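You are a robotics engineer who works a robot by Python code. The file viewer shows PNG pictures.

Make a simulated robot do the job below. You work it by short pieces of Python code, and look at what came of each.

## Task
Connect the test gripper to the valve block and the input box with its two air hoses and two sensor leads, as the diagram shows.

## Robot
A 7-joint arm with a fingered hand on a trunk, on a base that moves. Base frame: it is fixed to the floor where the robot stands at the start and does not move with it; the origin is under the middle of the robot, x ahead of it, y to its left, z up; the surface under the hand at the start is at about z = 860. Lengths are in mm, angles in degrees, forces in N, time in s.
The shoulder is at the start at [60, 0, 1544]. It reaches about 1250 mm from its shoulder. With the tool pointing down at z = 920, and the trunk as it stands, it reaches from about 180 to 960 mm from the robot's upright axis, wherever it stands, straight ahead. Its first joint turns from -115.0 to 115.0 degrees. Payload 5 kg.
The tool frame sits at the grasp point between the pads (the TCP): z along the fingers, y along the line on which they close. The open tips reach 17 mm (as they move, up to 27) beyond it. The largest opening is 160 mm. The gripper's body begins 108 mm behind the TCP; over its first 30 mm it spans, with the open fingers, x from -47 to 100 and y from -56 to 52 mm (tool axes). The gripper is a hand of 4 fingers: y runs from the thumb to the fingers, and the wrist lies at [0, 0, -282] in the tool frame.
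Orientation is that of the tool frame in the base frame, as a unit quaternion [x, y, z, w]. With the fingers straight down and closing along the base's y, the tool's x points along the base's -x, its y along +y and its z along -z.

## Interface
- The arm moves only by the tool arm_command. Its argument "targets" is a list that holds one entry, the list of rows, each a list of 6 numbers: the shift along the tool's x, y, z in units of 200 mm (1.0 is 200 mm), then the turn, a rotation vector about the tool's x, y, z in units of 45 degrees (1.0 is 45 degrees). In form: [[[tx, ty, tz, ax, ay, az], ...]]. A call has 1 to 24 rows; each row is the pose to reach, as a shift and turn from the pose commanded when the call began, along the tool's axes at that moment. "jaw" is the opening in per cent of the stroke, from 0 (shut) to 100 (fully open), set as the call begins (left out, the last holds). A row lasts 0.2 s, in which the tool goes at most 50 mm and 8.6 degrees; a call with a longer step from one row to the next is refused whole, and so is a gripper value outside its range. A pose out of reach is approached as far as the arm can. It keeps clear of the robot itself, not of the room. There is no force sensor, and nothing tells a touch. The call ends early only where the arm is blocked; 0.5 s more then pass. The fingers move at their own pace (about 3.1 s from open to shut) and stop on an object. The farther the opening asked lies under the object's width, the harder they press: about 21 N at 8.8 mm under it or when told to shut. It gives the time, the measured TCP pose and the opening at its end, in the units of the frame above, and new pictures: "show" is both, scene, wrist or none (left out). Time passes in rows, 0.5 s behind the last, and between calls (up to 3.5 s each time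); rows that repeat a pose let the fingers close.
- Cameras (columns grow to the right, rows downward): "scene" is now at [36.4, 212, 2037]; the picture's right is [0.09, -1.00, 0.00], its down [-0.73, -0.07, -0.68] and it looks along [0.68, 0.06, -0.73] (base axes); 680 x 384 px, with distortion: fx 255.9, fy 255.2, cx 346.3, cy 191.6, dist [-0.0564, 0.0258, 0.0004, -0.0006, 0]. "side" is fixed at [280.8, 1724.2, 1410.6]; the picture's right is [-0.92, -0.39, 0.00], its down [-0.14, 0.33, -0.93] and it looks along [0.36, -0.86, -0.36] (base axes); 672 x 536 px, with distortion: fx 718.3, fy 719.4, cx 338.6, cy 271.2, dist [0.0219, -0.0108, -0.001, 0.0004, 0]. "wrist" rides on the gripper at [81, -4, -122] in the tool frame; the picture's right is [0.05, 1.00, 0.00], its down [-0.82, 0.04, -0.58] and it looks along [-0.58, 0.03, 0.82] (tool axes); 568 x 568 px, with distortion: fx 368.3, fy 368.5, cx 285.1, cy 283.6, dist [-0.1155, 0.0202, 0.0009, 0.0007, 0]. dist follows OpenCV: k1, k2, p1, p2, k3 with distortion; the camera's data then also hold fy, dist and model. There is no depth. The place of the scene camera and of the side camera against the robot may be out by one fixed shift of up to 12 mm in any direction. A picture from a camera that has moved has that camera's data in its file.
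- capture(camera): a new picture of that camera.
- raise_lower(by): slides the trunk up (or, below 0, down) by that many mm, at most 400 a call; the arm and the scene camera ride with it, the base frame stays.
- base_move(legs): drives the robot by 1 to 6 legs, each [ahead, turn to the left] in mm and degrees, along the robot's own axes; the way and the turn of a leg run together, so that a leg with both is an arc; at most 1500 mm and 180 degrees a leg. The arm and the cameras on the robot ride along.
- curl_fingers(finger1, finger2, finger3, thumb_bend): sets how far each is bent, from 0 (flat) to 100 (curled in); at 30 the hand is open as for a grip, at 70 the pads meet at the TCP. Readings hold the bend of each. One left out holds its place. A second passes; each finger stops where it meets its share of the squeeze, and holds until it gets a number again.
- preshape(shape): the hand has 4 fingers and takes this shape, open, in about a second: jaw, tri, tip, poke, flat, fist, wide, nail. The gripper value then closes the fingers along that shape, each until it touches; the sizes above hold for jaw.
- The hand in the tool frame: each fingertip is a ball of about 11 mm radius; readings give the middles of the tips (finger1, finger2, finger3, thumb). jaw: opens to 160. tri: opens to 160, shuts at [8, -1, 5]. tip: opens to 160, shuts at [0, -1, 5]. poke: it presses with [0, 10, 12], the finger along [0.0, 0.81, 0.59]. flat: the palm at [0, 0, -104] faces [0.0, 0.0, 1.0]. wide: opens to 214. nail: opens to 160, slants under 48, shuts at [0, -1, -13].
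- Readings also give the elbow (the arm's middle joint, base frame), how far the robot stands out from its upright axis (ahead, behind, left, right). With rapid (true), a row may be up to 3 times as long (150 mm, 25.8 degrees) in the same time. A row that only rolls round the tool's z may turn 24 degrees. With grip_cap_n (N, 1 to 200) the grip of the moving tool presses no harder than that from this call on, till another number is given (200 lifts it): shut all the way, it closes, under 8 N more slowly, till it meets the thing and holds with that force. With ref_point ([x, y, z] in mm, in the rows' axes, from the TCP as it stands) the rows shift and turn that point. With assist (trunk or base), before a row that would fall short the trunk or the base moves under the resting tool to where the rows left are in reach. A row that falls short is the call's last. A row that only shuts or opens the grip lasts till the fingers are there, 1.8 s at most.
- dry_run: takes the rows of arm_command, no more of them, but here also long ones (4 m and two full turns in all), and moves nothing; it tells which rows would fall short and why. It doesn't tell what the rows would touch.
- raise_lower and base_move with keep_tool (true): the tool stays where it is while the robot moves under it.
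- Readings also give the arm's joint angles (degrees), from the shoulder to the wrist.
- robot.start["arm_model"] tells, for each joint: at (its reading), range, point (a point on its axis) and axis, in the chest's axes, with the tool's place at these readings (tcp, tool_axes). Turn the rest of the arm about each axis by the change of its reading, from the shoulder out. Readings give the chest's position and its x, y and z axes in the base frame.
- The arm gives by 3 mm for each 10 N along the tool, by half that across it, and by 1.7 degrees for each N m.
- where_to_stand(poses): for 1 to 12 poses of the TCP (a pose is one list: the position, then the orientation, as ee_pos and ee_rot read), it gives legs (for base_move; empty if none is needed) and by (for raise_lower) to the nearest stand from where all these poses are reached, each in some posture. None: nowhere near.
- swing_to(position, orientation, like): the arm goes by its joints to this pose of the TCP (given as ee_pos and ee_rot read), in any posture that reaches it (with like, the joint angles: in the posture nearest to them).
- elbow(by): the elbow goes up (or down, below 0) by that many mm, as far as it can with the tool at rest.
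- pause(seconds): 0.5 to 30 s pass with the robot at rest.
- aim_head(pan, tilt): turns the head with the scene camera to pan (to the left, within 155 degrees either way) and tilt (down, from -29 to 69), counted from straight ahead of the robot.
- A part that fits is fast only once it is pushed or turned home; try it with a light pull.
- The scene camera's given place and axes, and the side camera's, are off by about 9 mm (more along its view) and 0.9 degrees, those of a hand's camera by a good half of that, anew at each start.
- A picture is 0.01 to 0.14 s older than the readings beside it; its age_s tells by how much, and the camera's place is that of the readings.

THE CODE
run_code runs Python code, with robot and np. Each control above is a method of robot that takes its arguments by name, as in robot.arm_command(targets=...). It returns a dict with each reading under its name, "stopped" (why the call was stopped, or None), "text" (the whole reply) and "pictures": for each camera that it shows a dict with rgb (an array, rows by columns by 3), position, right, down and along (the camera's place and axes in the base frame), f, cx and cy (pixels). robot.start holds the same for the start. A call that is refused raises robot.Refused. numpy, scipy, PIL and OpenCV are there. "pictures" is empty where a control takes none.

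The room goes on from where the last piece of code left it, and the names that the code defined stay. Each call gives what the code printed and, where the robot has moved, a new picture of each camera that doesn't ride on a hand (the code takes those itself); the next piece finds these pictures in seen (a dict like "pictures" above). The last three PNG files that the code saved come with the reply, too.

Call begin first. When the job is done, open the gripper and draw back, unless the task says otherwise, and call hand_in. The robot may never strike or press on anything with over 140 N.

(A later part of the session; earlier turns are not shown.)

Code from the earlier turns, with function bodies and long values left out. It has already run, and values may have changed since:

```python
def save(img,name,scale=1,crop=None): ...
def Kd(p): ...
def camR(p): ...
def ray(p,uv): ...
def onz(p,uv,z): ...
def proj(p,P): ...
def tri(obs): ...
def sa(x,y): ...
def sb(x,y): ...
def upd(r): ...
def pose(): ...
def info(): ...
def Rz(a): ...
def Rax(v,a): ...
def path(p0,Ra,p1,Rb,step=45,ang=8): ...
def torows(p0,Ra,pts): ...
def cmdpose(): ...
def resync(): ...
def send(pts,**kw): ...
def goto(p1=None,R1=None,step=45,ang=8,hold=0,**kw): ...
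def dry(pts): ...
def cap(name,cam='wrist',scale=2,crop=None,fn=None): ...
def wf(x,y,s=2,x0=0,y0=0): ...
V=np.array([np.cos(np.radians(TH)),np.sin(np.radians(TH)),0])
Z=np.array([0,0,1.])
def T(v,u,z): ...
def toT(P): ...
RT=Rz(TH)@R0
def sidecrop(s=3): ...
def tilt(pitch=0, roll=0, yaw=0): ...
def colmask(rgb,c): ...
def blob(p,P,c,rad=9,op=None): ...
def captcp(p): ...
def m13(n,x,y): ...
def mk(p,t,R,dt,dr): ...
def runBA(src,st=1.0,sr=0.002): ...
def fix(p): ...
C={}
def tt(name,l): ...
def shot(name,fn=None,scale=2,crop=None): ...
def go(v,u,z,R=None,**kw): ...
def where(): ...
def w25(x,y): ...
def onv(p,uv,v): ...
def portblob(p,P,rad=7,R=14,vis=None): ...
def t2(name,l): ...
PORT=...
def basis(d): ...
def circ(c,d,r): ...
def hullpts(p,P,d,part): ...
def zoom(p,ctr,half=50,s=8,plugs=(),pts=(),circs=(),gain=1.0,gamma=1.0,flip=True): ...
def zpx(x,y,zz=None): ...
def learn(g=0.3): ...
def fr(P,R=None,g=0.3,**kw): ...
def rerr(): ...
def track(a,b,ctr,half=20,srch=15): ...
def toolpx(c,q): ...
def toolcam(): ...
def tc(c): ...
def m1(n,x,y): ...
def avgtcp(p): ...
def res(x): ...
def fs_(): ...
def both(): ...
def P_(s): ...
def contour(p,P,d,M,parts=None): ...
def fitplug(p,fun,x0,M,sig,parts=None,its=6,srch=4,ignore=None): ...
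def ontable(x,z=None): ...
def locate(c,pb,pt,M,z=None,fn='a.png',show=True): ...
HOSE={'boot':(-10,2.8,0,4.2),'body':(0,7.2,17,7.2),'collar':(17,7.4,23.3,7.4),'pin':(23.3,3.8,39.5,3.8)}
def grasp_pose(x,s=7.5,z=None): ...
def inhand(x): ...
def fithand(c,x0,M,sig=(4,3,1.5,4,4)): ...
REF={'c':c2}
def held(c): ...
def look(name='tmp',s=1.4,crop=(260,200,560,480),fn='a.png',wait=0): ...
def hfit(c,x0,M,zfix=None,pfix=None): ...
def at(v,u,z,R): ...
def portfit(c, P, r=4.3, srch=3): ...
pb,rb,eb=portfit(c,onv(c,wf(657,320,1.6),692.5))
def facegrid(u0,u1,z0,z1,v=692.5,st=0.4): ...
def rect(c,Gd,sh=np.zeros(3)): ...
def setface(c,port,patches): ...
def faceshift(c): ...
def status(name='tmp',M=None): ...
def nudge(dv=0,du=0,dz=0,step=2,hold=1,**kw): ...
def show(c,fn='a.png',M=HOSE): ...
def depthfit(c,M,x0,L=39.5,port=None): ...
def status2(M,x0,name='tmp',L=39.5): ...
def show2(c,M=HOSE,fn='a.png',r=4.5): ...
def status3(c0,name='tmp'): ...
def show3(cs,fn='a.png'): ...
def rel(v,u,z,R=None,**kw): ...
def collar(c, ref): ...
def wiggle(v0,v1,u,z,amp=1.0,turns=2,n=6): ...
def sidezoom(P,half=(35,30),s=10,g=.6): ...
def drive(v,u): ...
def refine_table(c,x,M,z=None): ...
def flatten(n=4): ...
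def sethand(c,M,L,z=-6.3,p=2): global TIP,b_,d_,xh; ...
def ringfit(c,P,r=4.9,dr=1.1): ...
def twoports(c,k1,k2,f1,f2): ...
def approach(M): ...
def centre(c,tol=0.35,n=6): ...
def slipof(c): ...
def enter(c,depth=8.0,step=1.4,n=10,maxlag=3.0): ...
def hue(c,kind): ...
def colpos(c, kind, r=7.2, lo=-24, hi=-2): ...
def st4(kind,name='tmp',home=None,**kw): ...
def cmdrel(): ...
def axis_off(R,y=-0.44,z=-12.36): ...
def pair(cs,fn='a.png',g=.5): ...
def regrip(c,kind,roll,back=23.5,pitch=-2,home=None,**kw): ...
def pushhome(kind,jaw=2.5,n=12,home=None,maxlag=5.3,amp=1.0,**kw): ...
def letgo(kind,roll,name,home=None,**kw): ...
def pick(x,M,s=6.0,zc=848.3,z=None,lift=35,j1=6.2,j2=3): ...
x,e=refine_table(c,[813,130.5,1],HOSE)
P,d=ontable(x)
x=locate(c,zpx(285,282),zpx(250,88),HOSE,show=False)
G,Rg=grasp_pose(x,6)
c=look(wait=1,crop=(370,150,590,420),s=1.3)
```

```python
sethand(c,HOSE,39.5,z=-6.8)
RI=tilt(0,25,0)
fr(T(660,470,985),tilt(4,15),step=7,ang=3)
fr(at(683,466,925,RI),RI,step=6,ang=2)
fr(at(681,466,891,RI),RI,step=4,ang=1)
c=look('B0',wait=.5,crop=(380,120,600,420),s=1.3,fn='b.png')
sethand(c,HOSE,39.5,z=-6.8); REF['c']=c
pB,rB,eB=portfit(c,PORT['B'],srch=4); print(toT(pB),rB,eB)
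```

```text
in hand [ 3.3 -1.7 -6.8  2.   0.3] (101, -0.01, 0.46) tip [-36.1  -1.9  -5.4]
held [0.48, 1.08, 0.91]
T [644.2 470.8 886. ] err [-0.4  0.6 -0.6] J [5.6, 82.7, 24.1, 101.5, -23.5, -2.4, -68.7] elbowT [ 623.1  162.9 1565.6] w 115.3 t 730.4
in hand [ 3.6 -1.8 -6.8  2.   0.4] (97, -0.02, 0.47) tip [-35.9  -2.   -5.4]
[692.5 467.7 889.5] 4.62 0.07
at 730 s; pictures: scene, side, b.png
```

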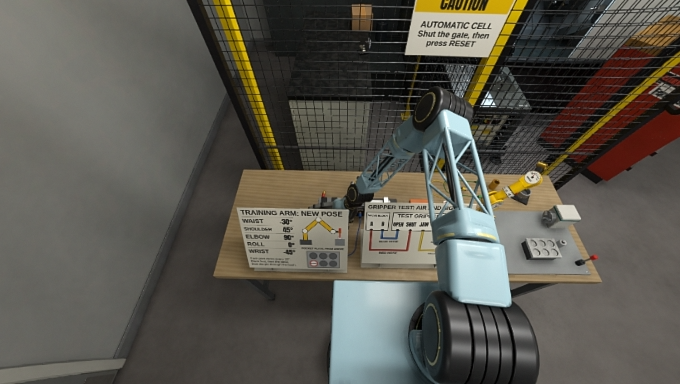

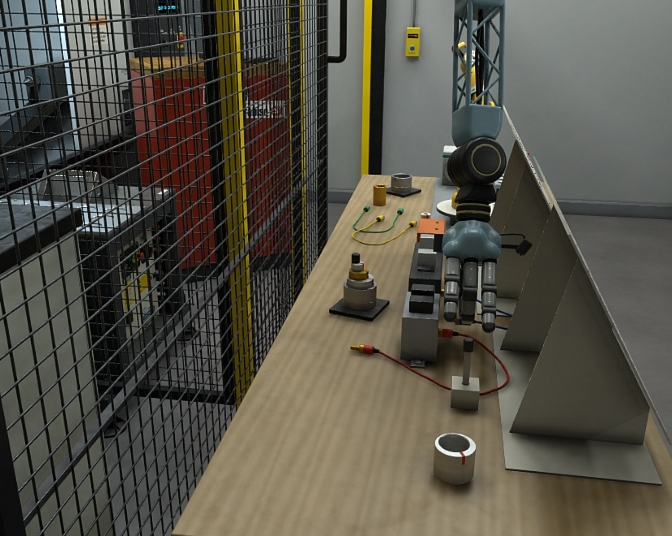

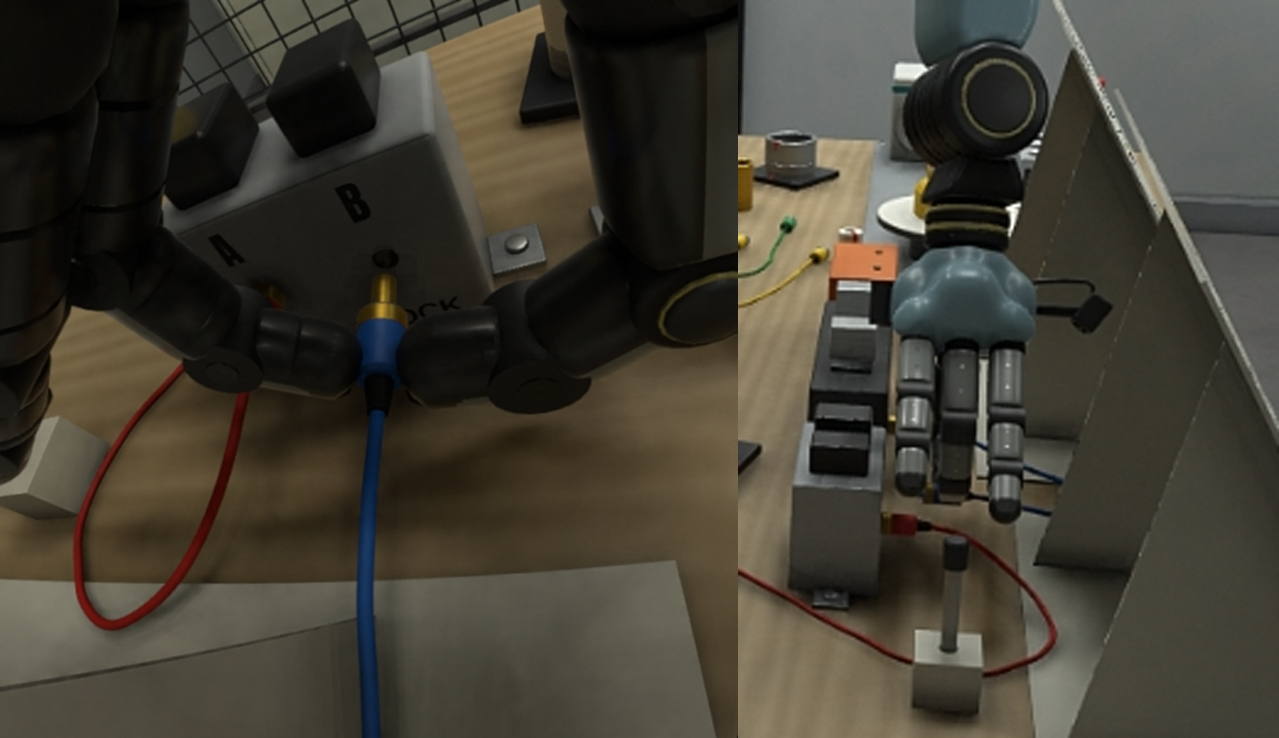

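```python
o=C['A0']['position']; pb_s=o+(pb-o)*50/50.26; print(toT(pb_s))
setface(C['A0'],pb,[(507,526,901,921),(457,475,901,921)]); sh,q=faceshift(c); print(toT(sh),q)
Pp=pb+sh+V*(-0.3); pB,rB,eB=portfit(c,Pp); print(toT(Pp),toT(pB),rB,eB)
setface(c,pB,[(456,476,901,921),(440,500,922,930)])
def enter2(c,kind,gapstop=8.5,n=6,home=None,amp=0.8,**kw):
    for i in range(3):
        e=c['e']; nudge(1.3,-e[1]*.5,-e[2]*.5); c=status(); s=slipof(c)
        if c['e'][0]>2 or abs(s[1])>2.5: break
    print('slip',s); ca=c
    if abs(s[1])>2.5: pair([c]); return c
    for i in range(n):
        v,u,z=cmdrel(); wiggle(v,v+1.6,u,z,amp=amp); c=st4(kind,home=home,**kw); s=slipof(c); print('   slip',s)
        if c['gap']<gapstop or abs(s[1])>6 or c['lag']>3.5: break
    pair([ca,c]); return c
c=approach(HOSE); c=centre(c,0.4,4); c=enter2(c,'blue')
```

```text
[691.9 465.4 890.7]
[-0.6  2.  -0.2] 0.26
[691.6 467.2 889.9] [691.6 467.4 890.2] 4.58 0.08
cmd tip [-11.   -1.2   0.4] | seen tip-port [-11.75, -0.28, 0.55] 0.06 | held [-0.02, -0.01, 1.0] boot [-0.03, -0.04, 1.0] [0.07, 0.21, 0.13]
cmd tip [-4.3 -1.  -0.1] | seen tip-port [-4.64, 0.47, -0.52] 0.23 | held [-0.23, -0.0, 0.99] boot [-0.11, -0.06, 0.99] [0.07, 0.21, 0.13]
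cmd tip [-1.1 -1.3  0.3] | seen tip-port [-1.62, 0.79, 0.21] 0.23 | held [-0.26, -0.14, 0.99] boot [-0.07, -0.43, 0.99] [-0.05, 0.12, 0.11]
cmd tip [-1.1 -2.   0.1] | seen tip-port [-1.2, -0.03, -0.26] 0.24 | held [-0.19, -0.09, 0.99] boot [-0.38, 0.06, 0.98] [0.07, 0.21, 0.13]
cmd tip [ 0.2 -2.   0.3] | seen tip-port [0.62, -0.02, -0.78] 0.26 | held [-0.18, -0.03, 0.99] boot [-0.09, -0.14, 0.99] [0.07, 0.21, 0.13]
cmd tip [ 1.5 -1.9  0.7] | seen tip-port [1.73, 0.08, 0.19] 0.27 | held [-0.22, -0.15, 0.99] boot [-0.03, -0.08, 0.99] [0.07, 0.21, 0.13]
cmd tip [ 2.8 -2.   0.6] | seen tip-port [2.96, -0.54, -0.25] 0.29 | held [-0.11, -0.18, 0.99] boot [-0.26, 0.35, 0.98] [0.07, 0.21, 0.13]
slip [-0.1, 0.14, 0.99]
cmd [-31.6   2.1  -3.4] seen [-31.3   4.2  -4.4] 0.3 lag -0.3 GAP 11.6 tips 13.0 -17.4 spare [15.0, 4.0]
   slip [-0.1, 0.15, 0.99]
cmd [-30.    2.1  -3.4] seen [-29.8   3.8  -4.1] 0.28 lag -0.1 GAP 10.2 tips 13.0 -17.4 spare [15.0, 4.0]
   slip [-0.03, 0.12, 0.99]
cmd [-28.4   2.1  -3.4] seen [-28.7   3.4  -3.9] 0.28 lag 0.3 GAP 9.0 tips 13.0 -17.4 spare [15.0, 4.0]
   slip [-0.01, -0.61, 0.99]
cmd [-26.8   2.1  -3.4] seen [-26.8   3.2  -4. ] 0.29 lag 0.1 GAP 10.3 tips 13.0 -17.4 spare [15.0, 4.0]
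   slip [-0.23, -9.17, 0.98]
at 746 s; pictures: scene, side, a.png
```

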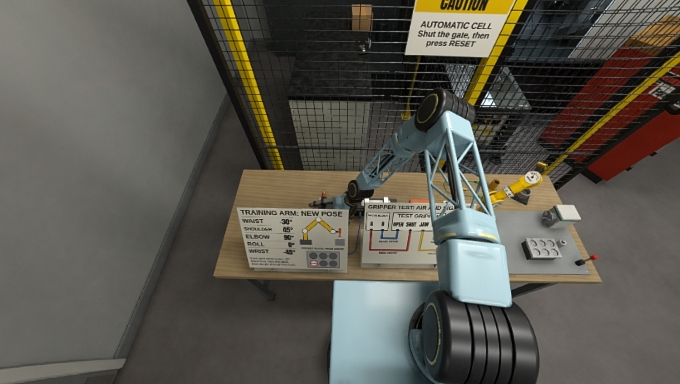

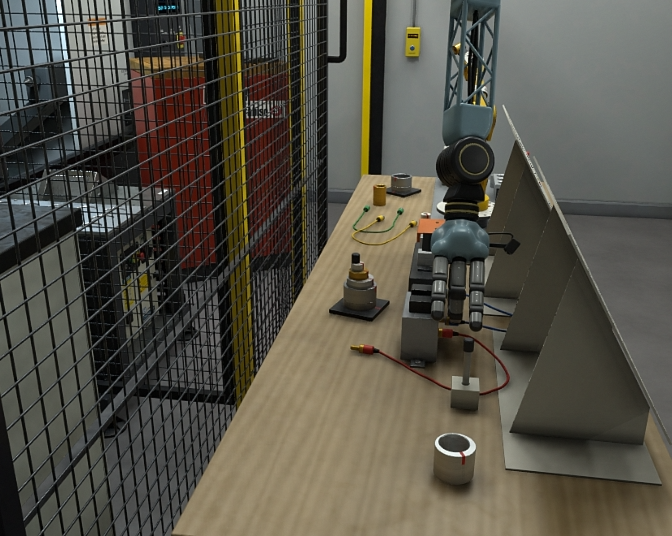

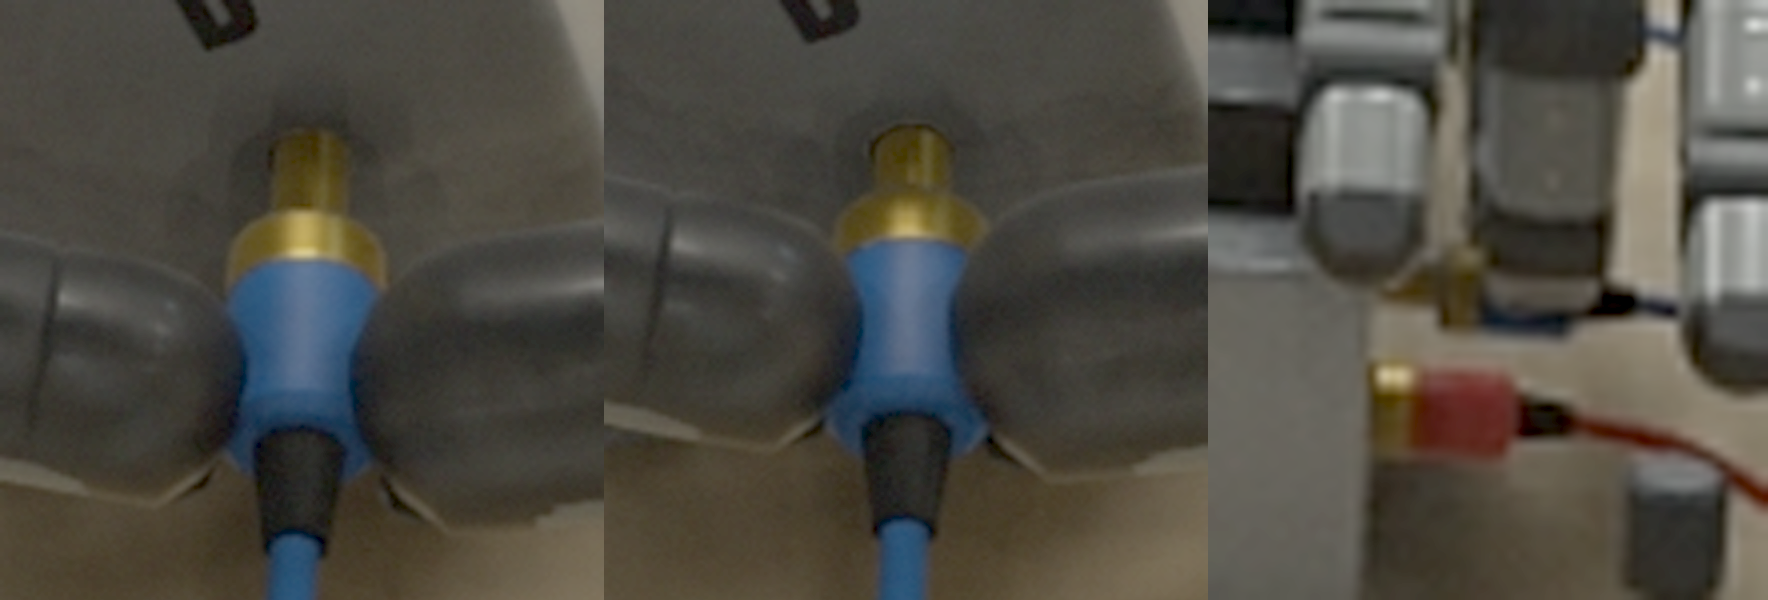

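```python
import inspect
c=look('tmp'); c=st4('blue'); print(cmdrel())
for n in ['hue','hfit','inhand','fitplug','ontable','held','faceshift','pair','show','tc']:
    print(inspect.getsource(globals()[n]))
```

```text
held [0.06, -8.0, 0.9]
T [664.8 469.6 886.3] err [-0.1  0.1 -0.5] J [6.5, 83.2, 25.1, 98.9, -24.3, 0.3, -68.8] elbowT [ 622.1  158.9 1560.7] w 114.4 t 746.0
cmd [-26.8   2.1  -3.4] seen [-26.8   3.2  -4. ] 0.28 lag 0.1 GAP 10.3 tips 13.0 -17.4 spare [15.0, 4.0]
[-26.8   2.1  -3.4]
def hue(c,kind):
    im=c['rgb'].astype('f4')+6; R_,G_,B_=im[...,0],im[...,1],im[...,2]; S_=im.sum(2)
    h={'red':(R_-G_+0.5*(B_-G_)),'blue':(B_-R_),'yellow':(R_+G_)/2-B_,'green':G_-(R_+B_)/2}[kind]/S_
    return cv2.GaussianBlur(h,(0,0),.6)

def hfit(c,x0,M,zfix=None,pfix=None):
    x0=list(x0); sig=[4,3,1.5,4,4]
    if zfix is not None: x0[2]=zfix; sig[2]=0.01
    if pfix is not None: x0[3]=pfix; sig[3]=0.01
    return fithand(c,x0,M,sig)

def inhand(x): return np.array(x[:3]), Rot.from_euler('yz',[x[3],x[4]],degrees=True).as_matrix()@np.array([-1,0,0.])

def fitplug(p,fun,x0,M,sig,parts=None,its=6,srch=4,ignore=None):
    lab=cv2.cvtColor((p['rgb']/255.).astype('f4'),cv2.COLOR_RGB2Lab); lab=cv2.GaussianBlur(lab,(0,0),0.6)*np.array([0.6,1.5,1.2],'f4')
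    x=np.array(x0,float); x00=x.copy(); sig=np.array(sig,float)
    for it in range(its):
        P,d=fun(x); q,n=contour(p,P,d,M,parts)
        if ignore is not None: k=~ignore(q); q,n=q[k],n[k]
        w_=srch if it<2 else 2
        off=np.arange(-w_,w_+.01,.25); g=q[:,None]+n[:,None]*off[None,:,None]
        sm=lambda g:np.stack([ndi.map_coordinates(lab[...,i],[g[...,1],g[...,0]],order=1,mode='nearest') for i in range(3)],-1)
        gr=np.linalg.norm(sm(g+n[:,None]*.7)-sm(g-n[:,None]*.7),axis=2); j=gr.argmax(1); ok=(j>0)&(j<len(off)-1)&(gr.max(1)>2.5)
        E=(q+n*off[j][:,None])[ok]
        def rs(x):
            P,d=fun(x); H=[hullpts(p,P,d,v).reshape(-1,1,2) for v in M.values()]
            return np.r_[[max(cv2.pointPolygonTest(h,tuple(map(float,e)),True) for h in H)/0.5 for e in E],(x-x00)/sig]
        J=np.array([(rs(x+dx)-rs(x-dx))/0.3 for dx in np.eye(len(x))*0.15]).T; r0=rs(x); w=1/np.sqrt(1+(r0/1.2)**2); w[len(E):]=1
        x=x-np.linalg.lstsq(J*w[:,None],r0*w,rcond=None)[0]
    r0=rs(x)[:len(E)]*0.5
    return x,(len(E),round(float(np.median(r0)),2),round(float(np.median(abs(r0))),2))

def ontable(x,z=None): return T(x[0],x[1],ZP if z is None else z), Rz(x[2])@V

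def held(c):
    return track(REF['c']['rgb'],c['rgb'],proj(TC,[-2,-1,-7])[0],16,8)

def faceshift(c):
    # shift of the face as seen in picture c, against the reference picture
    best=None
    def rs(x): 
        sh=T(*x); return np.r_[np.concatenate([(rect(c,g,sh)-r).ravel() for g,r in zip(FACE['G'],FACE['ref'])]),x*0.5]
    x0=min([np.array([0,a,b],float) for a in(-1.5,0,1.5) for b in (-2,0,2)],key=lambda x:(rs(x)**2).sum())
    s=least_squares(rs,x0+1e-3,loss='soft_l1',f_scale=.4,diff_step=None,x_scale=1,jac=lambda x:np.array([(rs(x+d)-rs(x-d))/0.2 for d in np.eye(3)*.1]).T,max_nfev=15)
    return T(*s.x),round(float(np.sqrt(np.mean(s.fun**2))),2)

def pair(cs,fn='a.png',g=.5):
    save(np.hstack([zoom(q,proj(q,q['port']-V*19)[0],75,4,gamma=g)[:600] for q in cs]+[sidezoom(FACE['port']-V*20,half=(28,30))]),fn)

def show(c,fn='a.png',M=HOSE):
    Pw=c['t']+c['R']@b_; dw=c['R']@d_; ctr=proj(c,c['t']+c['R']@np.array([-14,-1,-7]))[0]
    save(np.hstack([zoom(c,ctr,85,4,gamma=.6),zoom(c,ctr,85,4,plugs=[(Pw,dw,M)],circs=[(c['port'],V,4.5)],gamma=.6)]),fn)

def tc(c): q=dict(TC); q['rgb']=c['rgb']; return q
at 746 s; pictures: a.png
```

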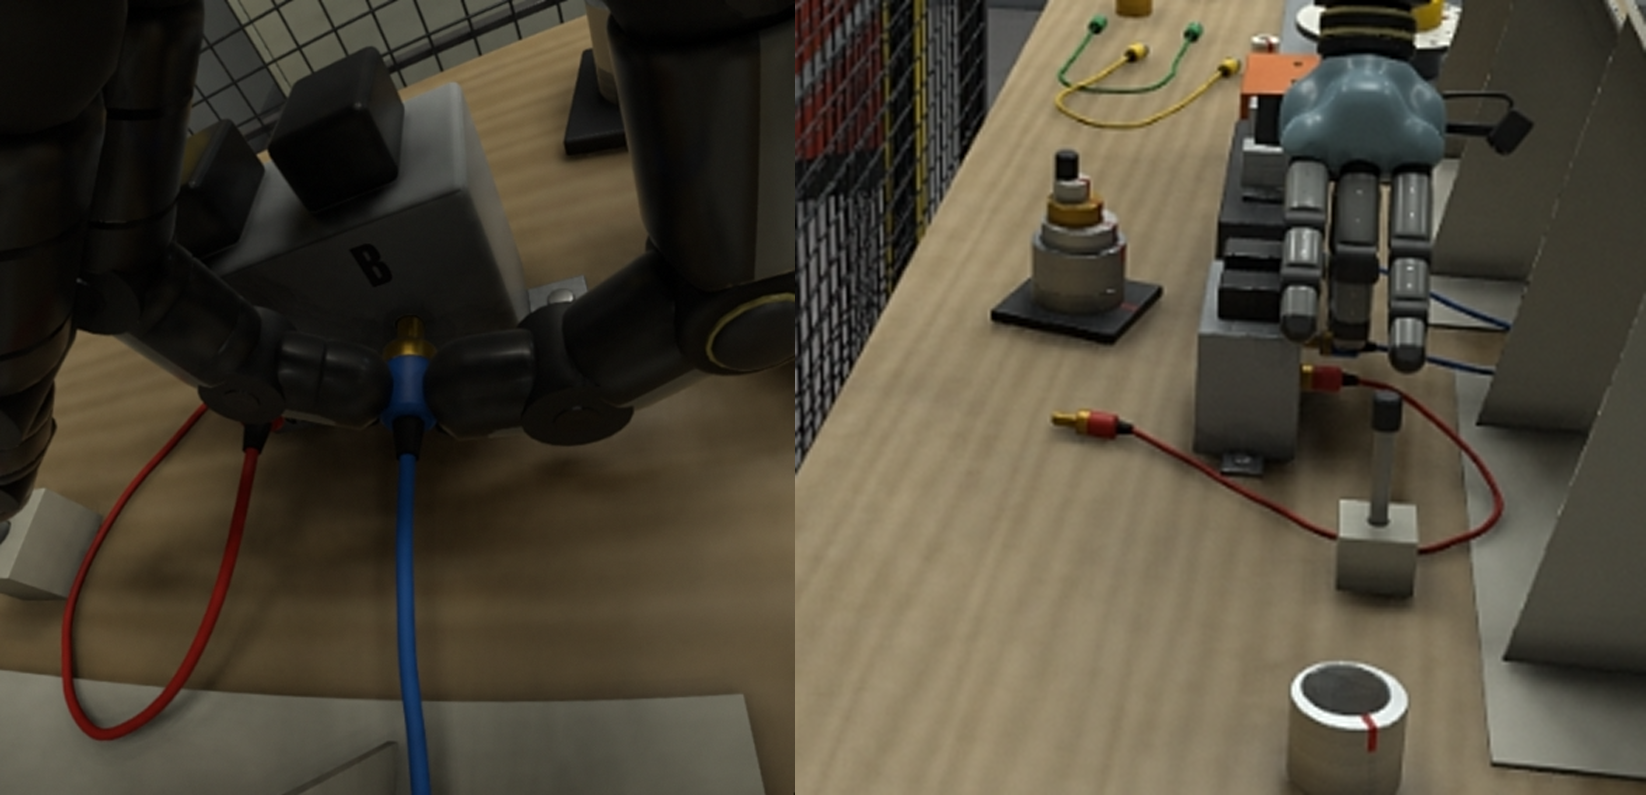

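```python
ca=c
up=toT(-RI[:,2]); nudge(-0.5,1.3*up[1],1.3*up[2])
for i in range(3):
    v,u,z=cmdrel(); wiggle(v,v+1.3,u,z,amp=.9); c=st4('blue'); print('  slip',slipof(c))
    if c['gap']<8.8: break
pair([ca,c])
```

```text
cmd [-26.    1.6  -2.3] seen [-26.2   2.7  -2.7] 0.28 lag 0.3 GAP 9.2 tips 13.0 -16.9 spare [15.0, 4.0]
  slip [0.43, -9.67, 0.98]
cmd [-24.7   1.6  -2.3] seen [-24.3   2.5  -2.6] 0.25 lag -0.3 GAP 7.5 tips 13.0 -16.9 spare [15.0, 4.0]
  slip [0.33, -10.91, 0.99]
at 753 s; pictures: scene, side, a.png
```

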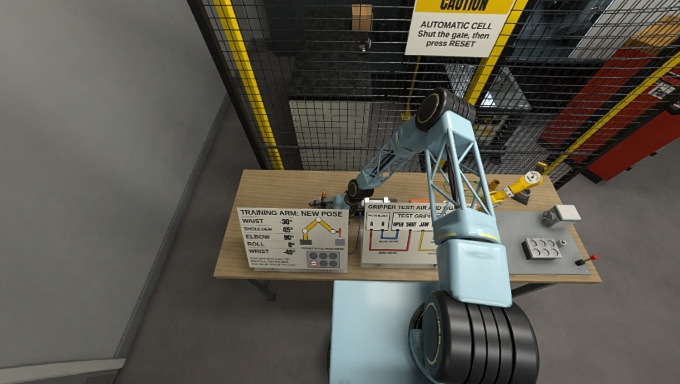

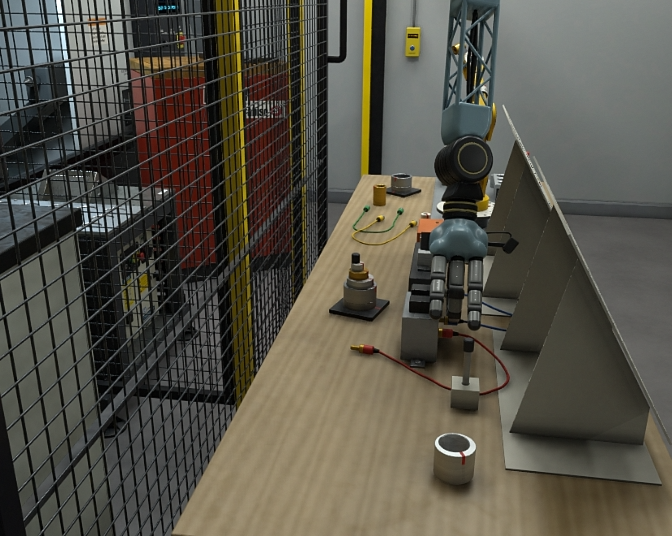

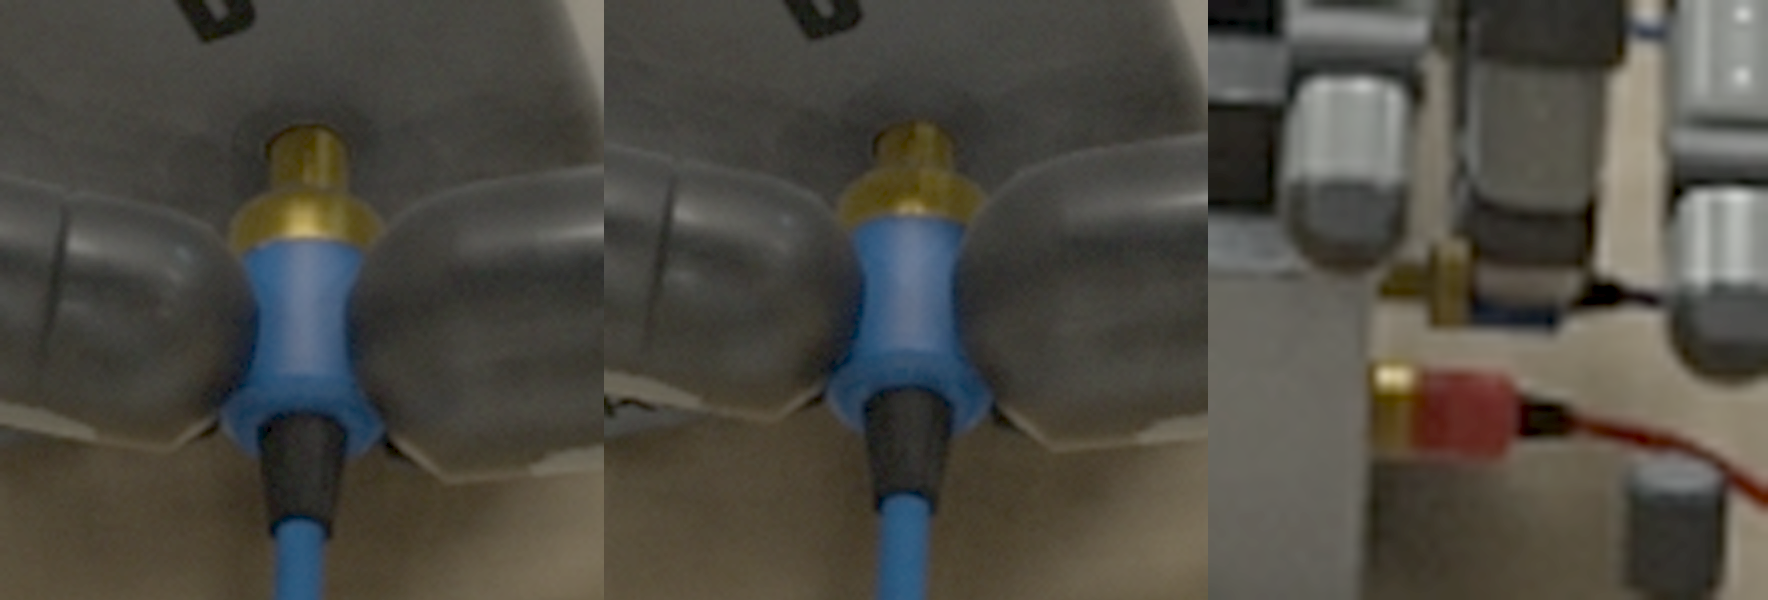

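```python
c=regrip(c,'blue',25)
```

```text
cmd [-24.5   1.6  -2.3] seen [-23.8   3.9  -3.2] 0.32 lag -0.6 GAP 9.0 tips 20.3 -22.8 spare [2.0, 1.0]
cmd [-43.    5.6 -11. ] seen [-44.3   6.2 -10. ] 0.14 lag 1.3 GAP 9.6 tips 20.3 -22.8 spare [2.0, 1.0]
cmd [-43.    5.2 -11.8] seen [-44.3   5.6 -10.3] 0.14 lag 1.3 GAP 9.7 tips 20.3 -22.8 spare [2.0, 1.0]
at 759 s; pictures: scene, side, a.png
```

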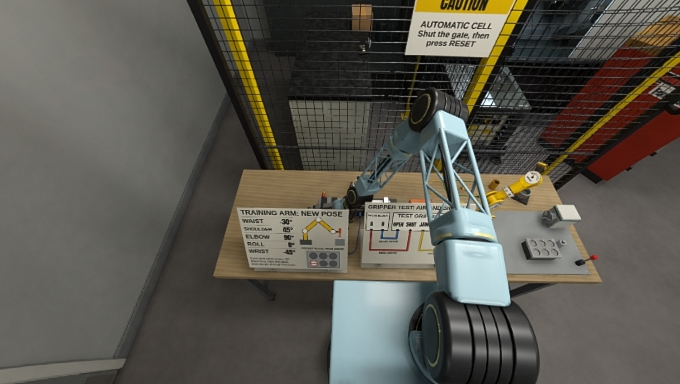

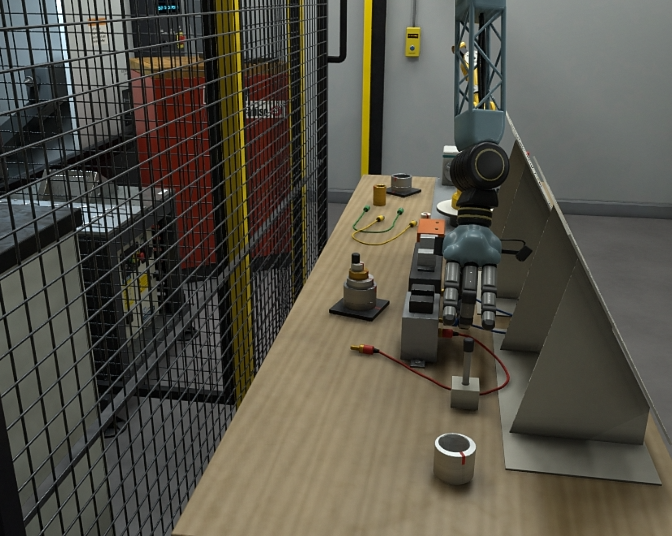

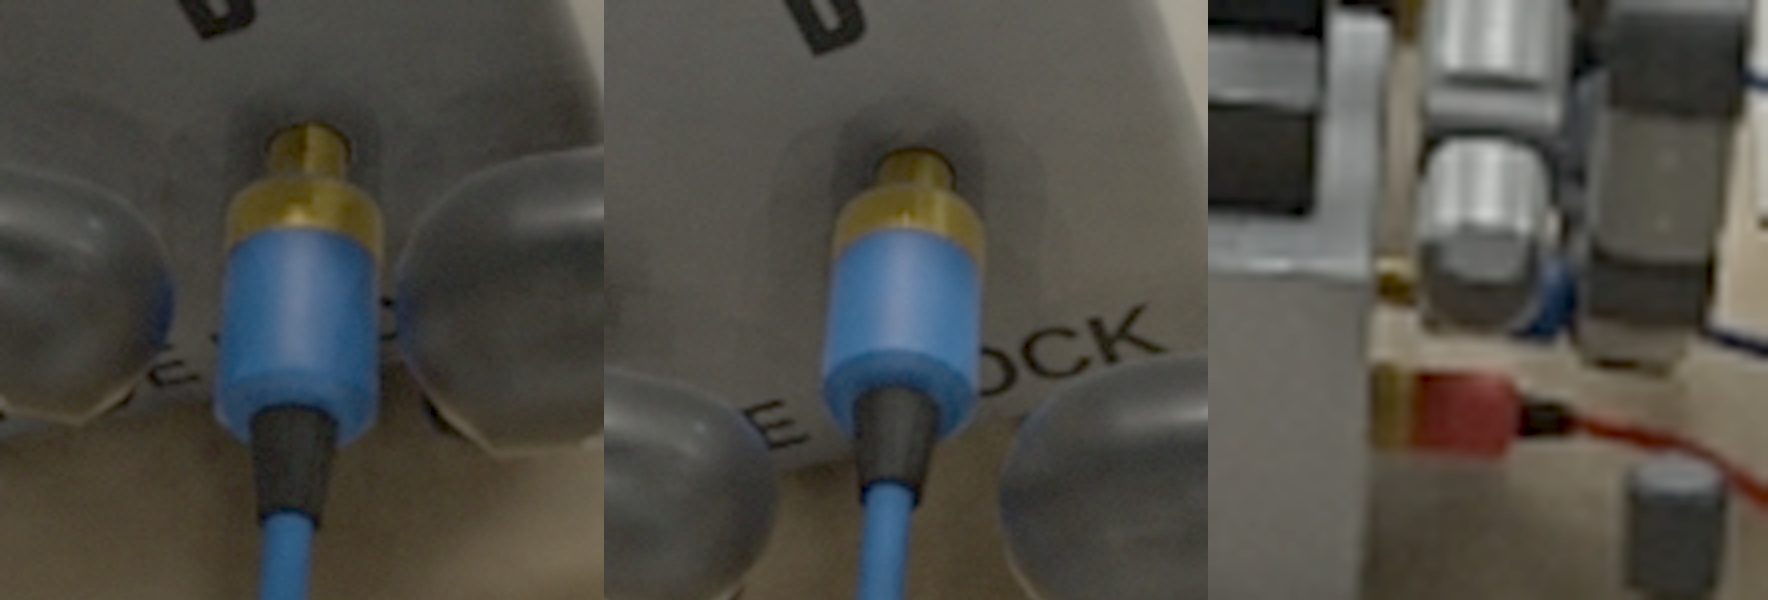

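```python
c=pushhome('blue')
```

```text
cmd [-43.    5.2 -11.8] seen [-44.2   5.1 -10.3] 0.15 lag 1.2 GAP 9.8 tips 10.9 -15.3 spare [4.0, 5.0]
cmd [-39.    5.2 -11.8] seen [-40.6   6.2 -10.5] 0.19 lag 1.6 GAP 10.1 tips 11.4 -15.3 spare [5.0, 6.0]
cmd [-36.8   5.2 -11.8] seen [-38.2   6.  -11.9] 0.23 lag 1.4 GAP 9.6 tips 11.4 -15.3 spare [5.0, 6.0]
cmd [-34.6   5.2 -11.8] seen [-36.4   5.9 -11.9] 0.28 lag 1.8 GAP 8.2 tips 11.4 -15.3 spare [5.0, 6.0]
cmd [-32.4   5.2 -11.8] seen [-35.2   5.4 -11.3] 0.27 lag 2.8 GAP 6.9 tips 11.5 -15.3 spare [5.0, 6.0]
cmd [-30.2   5.2 -11.8] seen [-34.2   6.1 -11.6] 0.31 lag 4.0 GAP 6.9 tips 11.5 -15.2 spare [5.0, 6.0]
cmd [-28.6   5.2 -11.8] seen [-32.4   5.9 -12. ] 0.32 lag 3.9 GAP 5.8 tips 11.5 -15.2 spare [5.0, 6.0]
cmd [-26.8   5.2 -11.8] seen [-31.4   6.1 -12. ] 0.35 lag 4.6 GAP 5.2 tips 12.9 -15.2 spare [5.0, 6.0]
cmd [-25.8   5.2 -11.8] seen [-30.7   6.4 -11.8] 0.38 lag 4.9 GAP 4.6 tips 12.9 -15.2 spare [5.0, 6.0]
cmd [-25.1   5.2 -11.8] seen [-29.8   6.3 -11.2] 0.37 lag 4.7 GAP 3.4 tips 12.9 -15.2 spare [5.0, 6.0]
cmd [-24.2   5.2 -11.8] seen [-27.4   5.6 -11.9] 0.37 lag 3.2 GAP 1.5 tips 13.8 -15.2 spare [5.0, 6.0]
cmd [-22.    5.2 -11.8] seen [-26.3   5.7 -11.9] 0.4 lag 4.3 GAP 0.6 tips 13.8 -15.2 spare [5.0, 6.0]
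cmd [-20.7   5.2 -11.8] seen [-25.1   5.9 -12. ] 0.38 lag 4.4 GAP 0.4 tips 13.3 -16.6 spare [6.0, 3.0]
cmd [-19.5   5.2 -11.8] seen [-24.9   5.6 -11.5] 0.37 lag 5.4 GAP 0.3 tips 13.3 -16.6 spare [11.0, 11.0]
at 798 s; pictures: scene, side, a.png
```

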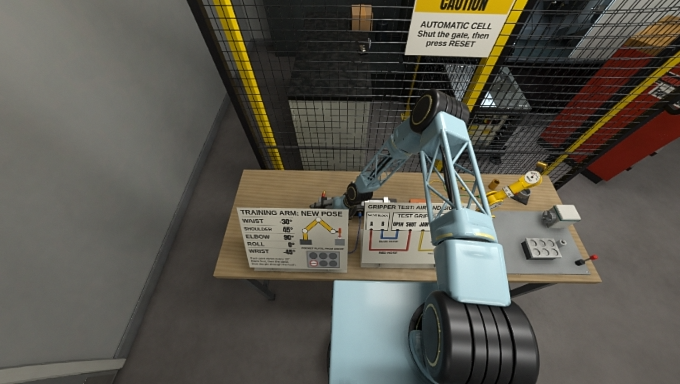

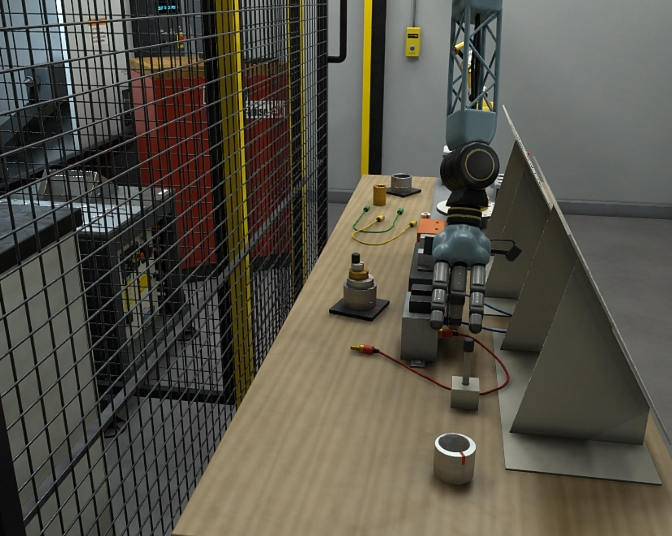

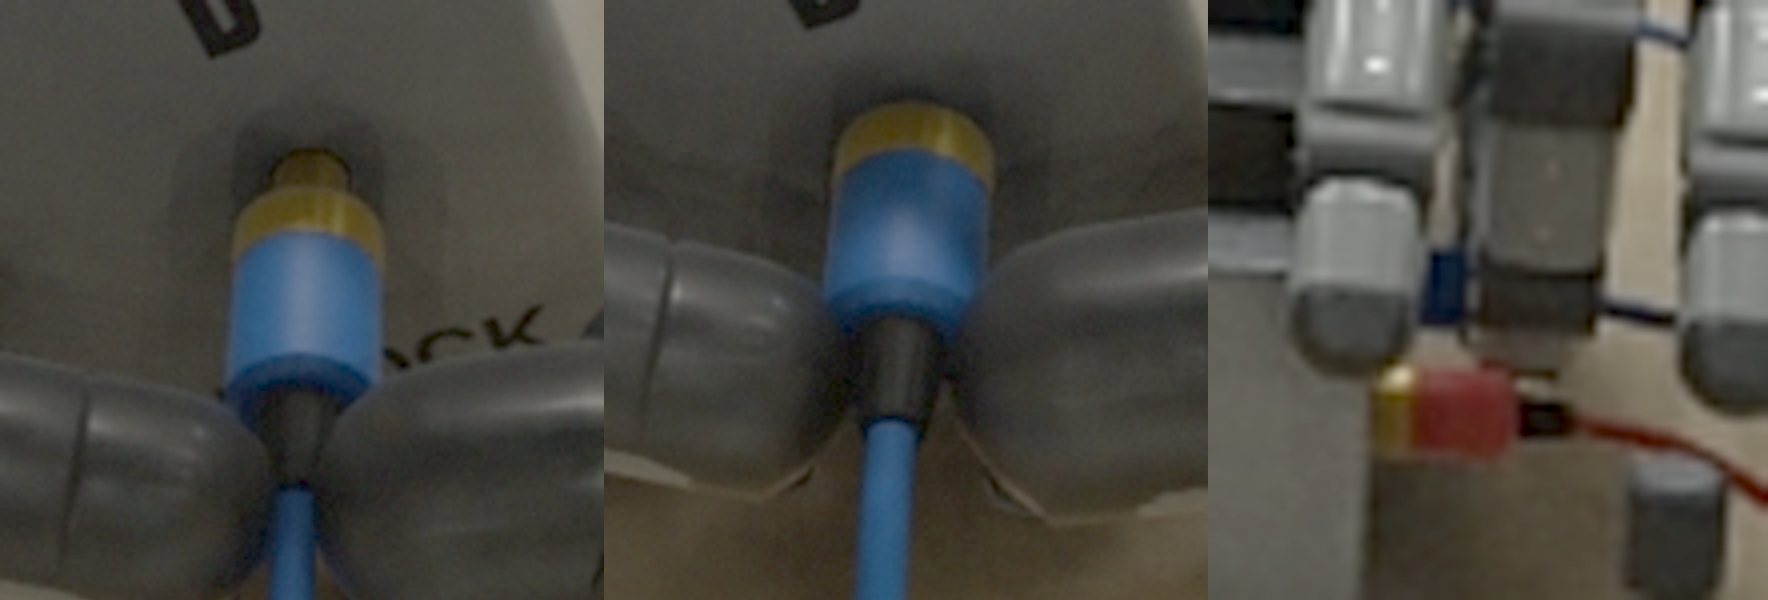

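```python
c=letgo('blue',25,'B4'); c2=shot('tmp'); c2['port']=c['port']
pair([c,c2]); where()
```

```text
cmd [-36.    5.2 -11.8] seen [-34.2   5.6 -11.8] 0.39 lag -1.8 GAP -0.1 tips 21.8 -25.3 spare [1.0, 3.0]
T [654.6 473.  934. ] err [-1.1  0.4  0.6] J [5.7, 77.5, 24.8, 104.6, -24.5, -1.4, -65.3] elbowT [ 615.9  169.6 1611.8] w 23.8 t 803.9
at 804 s; pictures: scene, side, a.png
```

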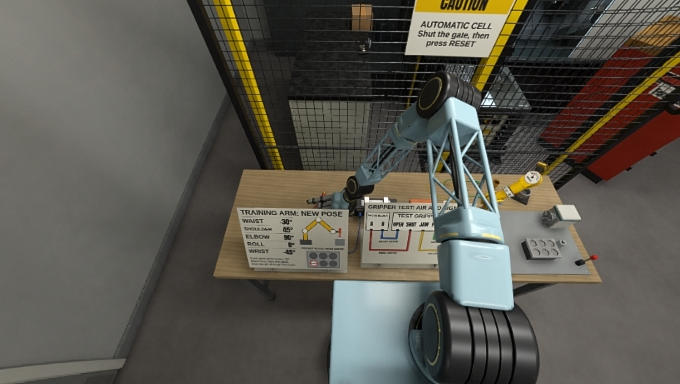

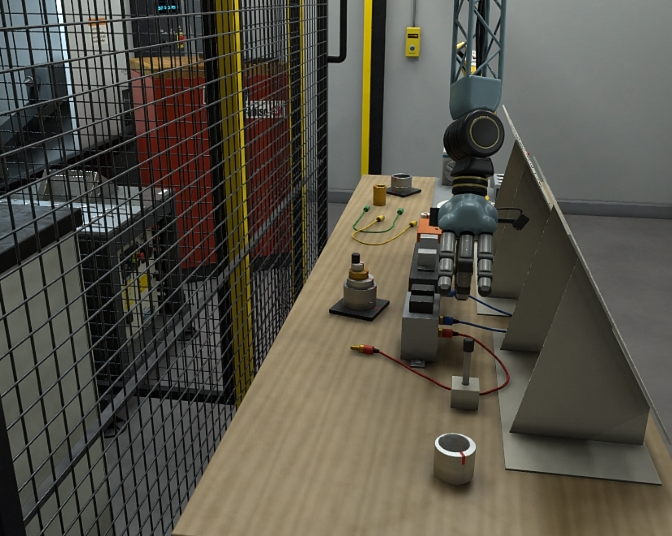

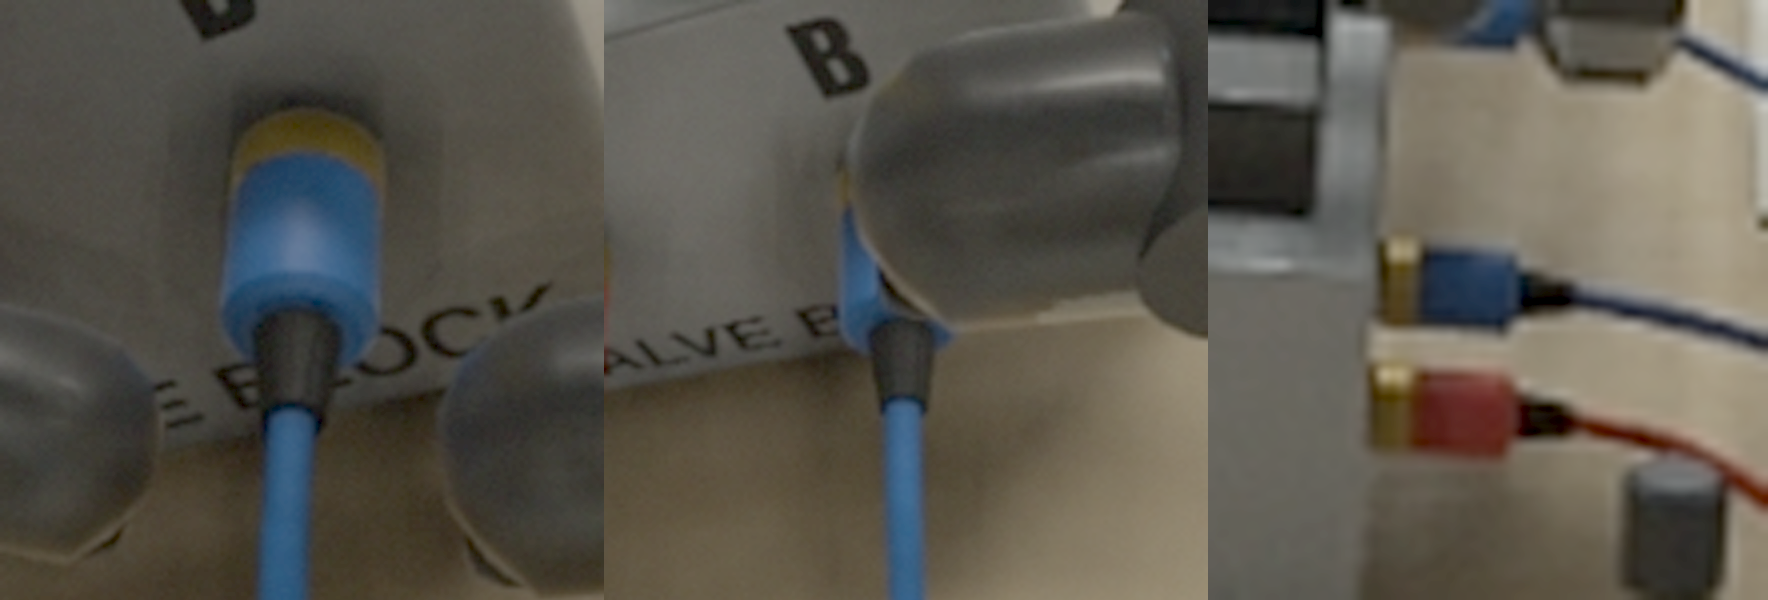

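```python
fr(T(690,473,990),tilt(10,20)); fr(T(760,500,1060),RT); fr(T(770,600,1010),RT)
c=shot('r2a','a.png',2); where(); fs_()
```

```text
T [ 771.7  599.3 1011.2] err [ 1.2 -0.5  0.8] J [-22.2, 72.0, 15.1, 78.0, -26.6, 33.5, -40.2] elbowT [ 570.3  392.7 1655.4] w 23.8 t 808.3
nail 23.8 [1.0, 70.0, 3.0, 54.0] [[30.2, 125.0, -15.2], [0.1, 21.8, -11.7], [-30.5, 121.2, -11.4], [-0.4, -25.3, -14.3]]
at 808 s; pictures: scene, side, a.png
```

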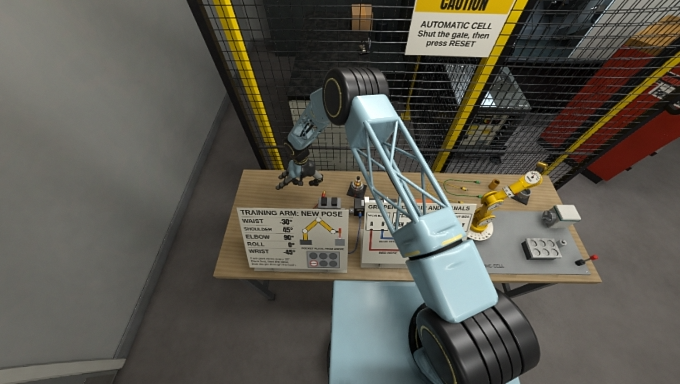

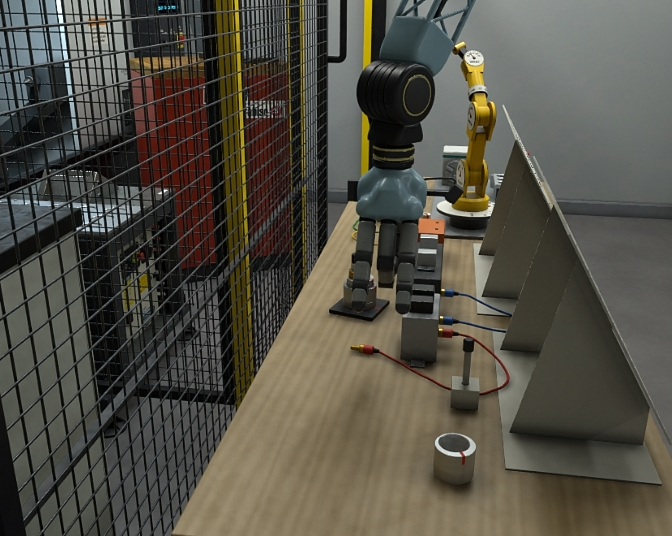

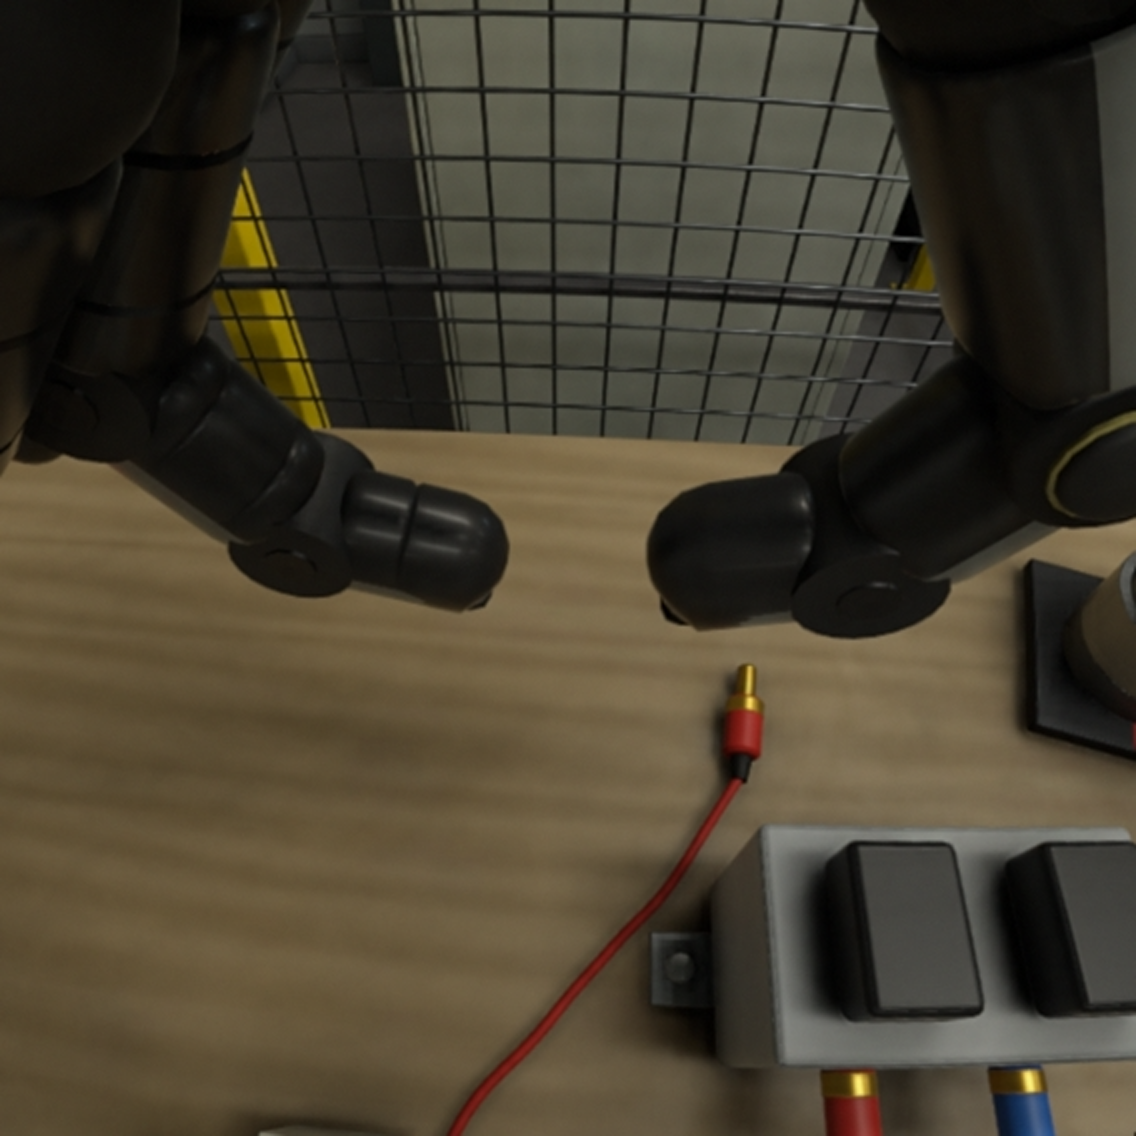

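```python
x=locate(c,wf(742,752,2),wf(748,667,2),HOSE)
for p in [(765,828),(780,1062)]: print(toT(onz(c,wf(*p,2),926.5)))
for p in [(1030,563),(1028,728)]: print(toT(onz(c,wf(*p,2),857)))
for p in [(738,785),(660,900),(560,1005),(455,1130)]: print(toT(onz(c,wf(*p,2),852)))
```

```text
plug v,u,yaw [800.5 532.4  -7.3] (72, 0.25, 0.26)
[750.9 544.4 926.5]
[693.6 545.  926.5]
[898.9 383.5 857. ]
[813.8 411.  857. ]
[788.6 533.9 852. ]
[744.8 564.8 852. ]
[708.9 598.6 852. ]
[670.2 629.5 852. ]
at 808 s; pictures: a.png
```

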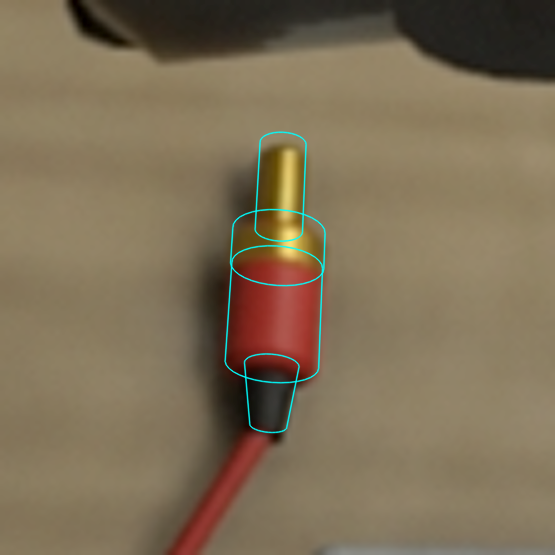

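```python
for p in [(853,845),(950,845),(880,1015),(982,1012)]: print(toT(onz(c,wf(*p,2),950)))
G,Rg=grasp_pose(x,6); fr(G+Z*930,Rg); goto(jaw=16,hold=2); fr(G+Z*880,Rg,step=12)
c=look('r2b',crop=(320,200,520,400)); fs_()
print('cam',toT(c['position']))
```

```text
[740.5 529.1 950. ]
[740.8 504.4 950. ]
[702.9 528.  950. ]
[703.2 504.3 950. ]
held [6.54, 7.41, 0.24]
T [805.9 533.7 880.8] err [-0.5  1.1  0.6] J [-18.7, 85.4, 12.9, 66.4, -25.8, 30.9, -40.6] elbowT [ 593.4  367.1 1537.4] w 24.9 t 812.6
nail 24.9 [1.0, 69.0, 3.0, 54.0] [[30.2, 125.0, -15.2], [-0.2, 22.9, -11.4], [-30.5, 121.2, -11.4], [-0.4, -25.3, -14.3]]
cam [728.5 541.9 997.9]
at 813 s; pictures: scene, side, a.png
```

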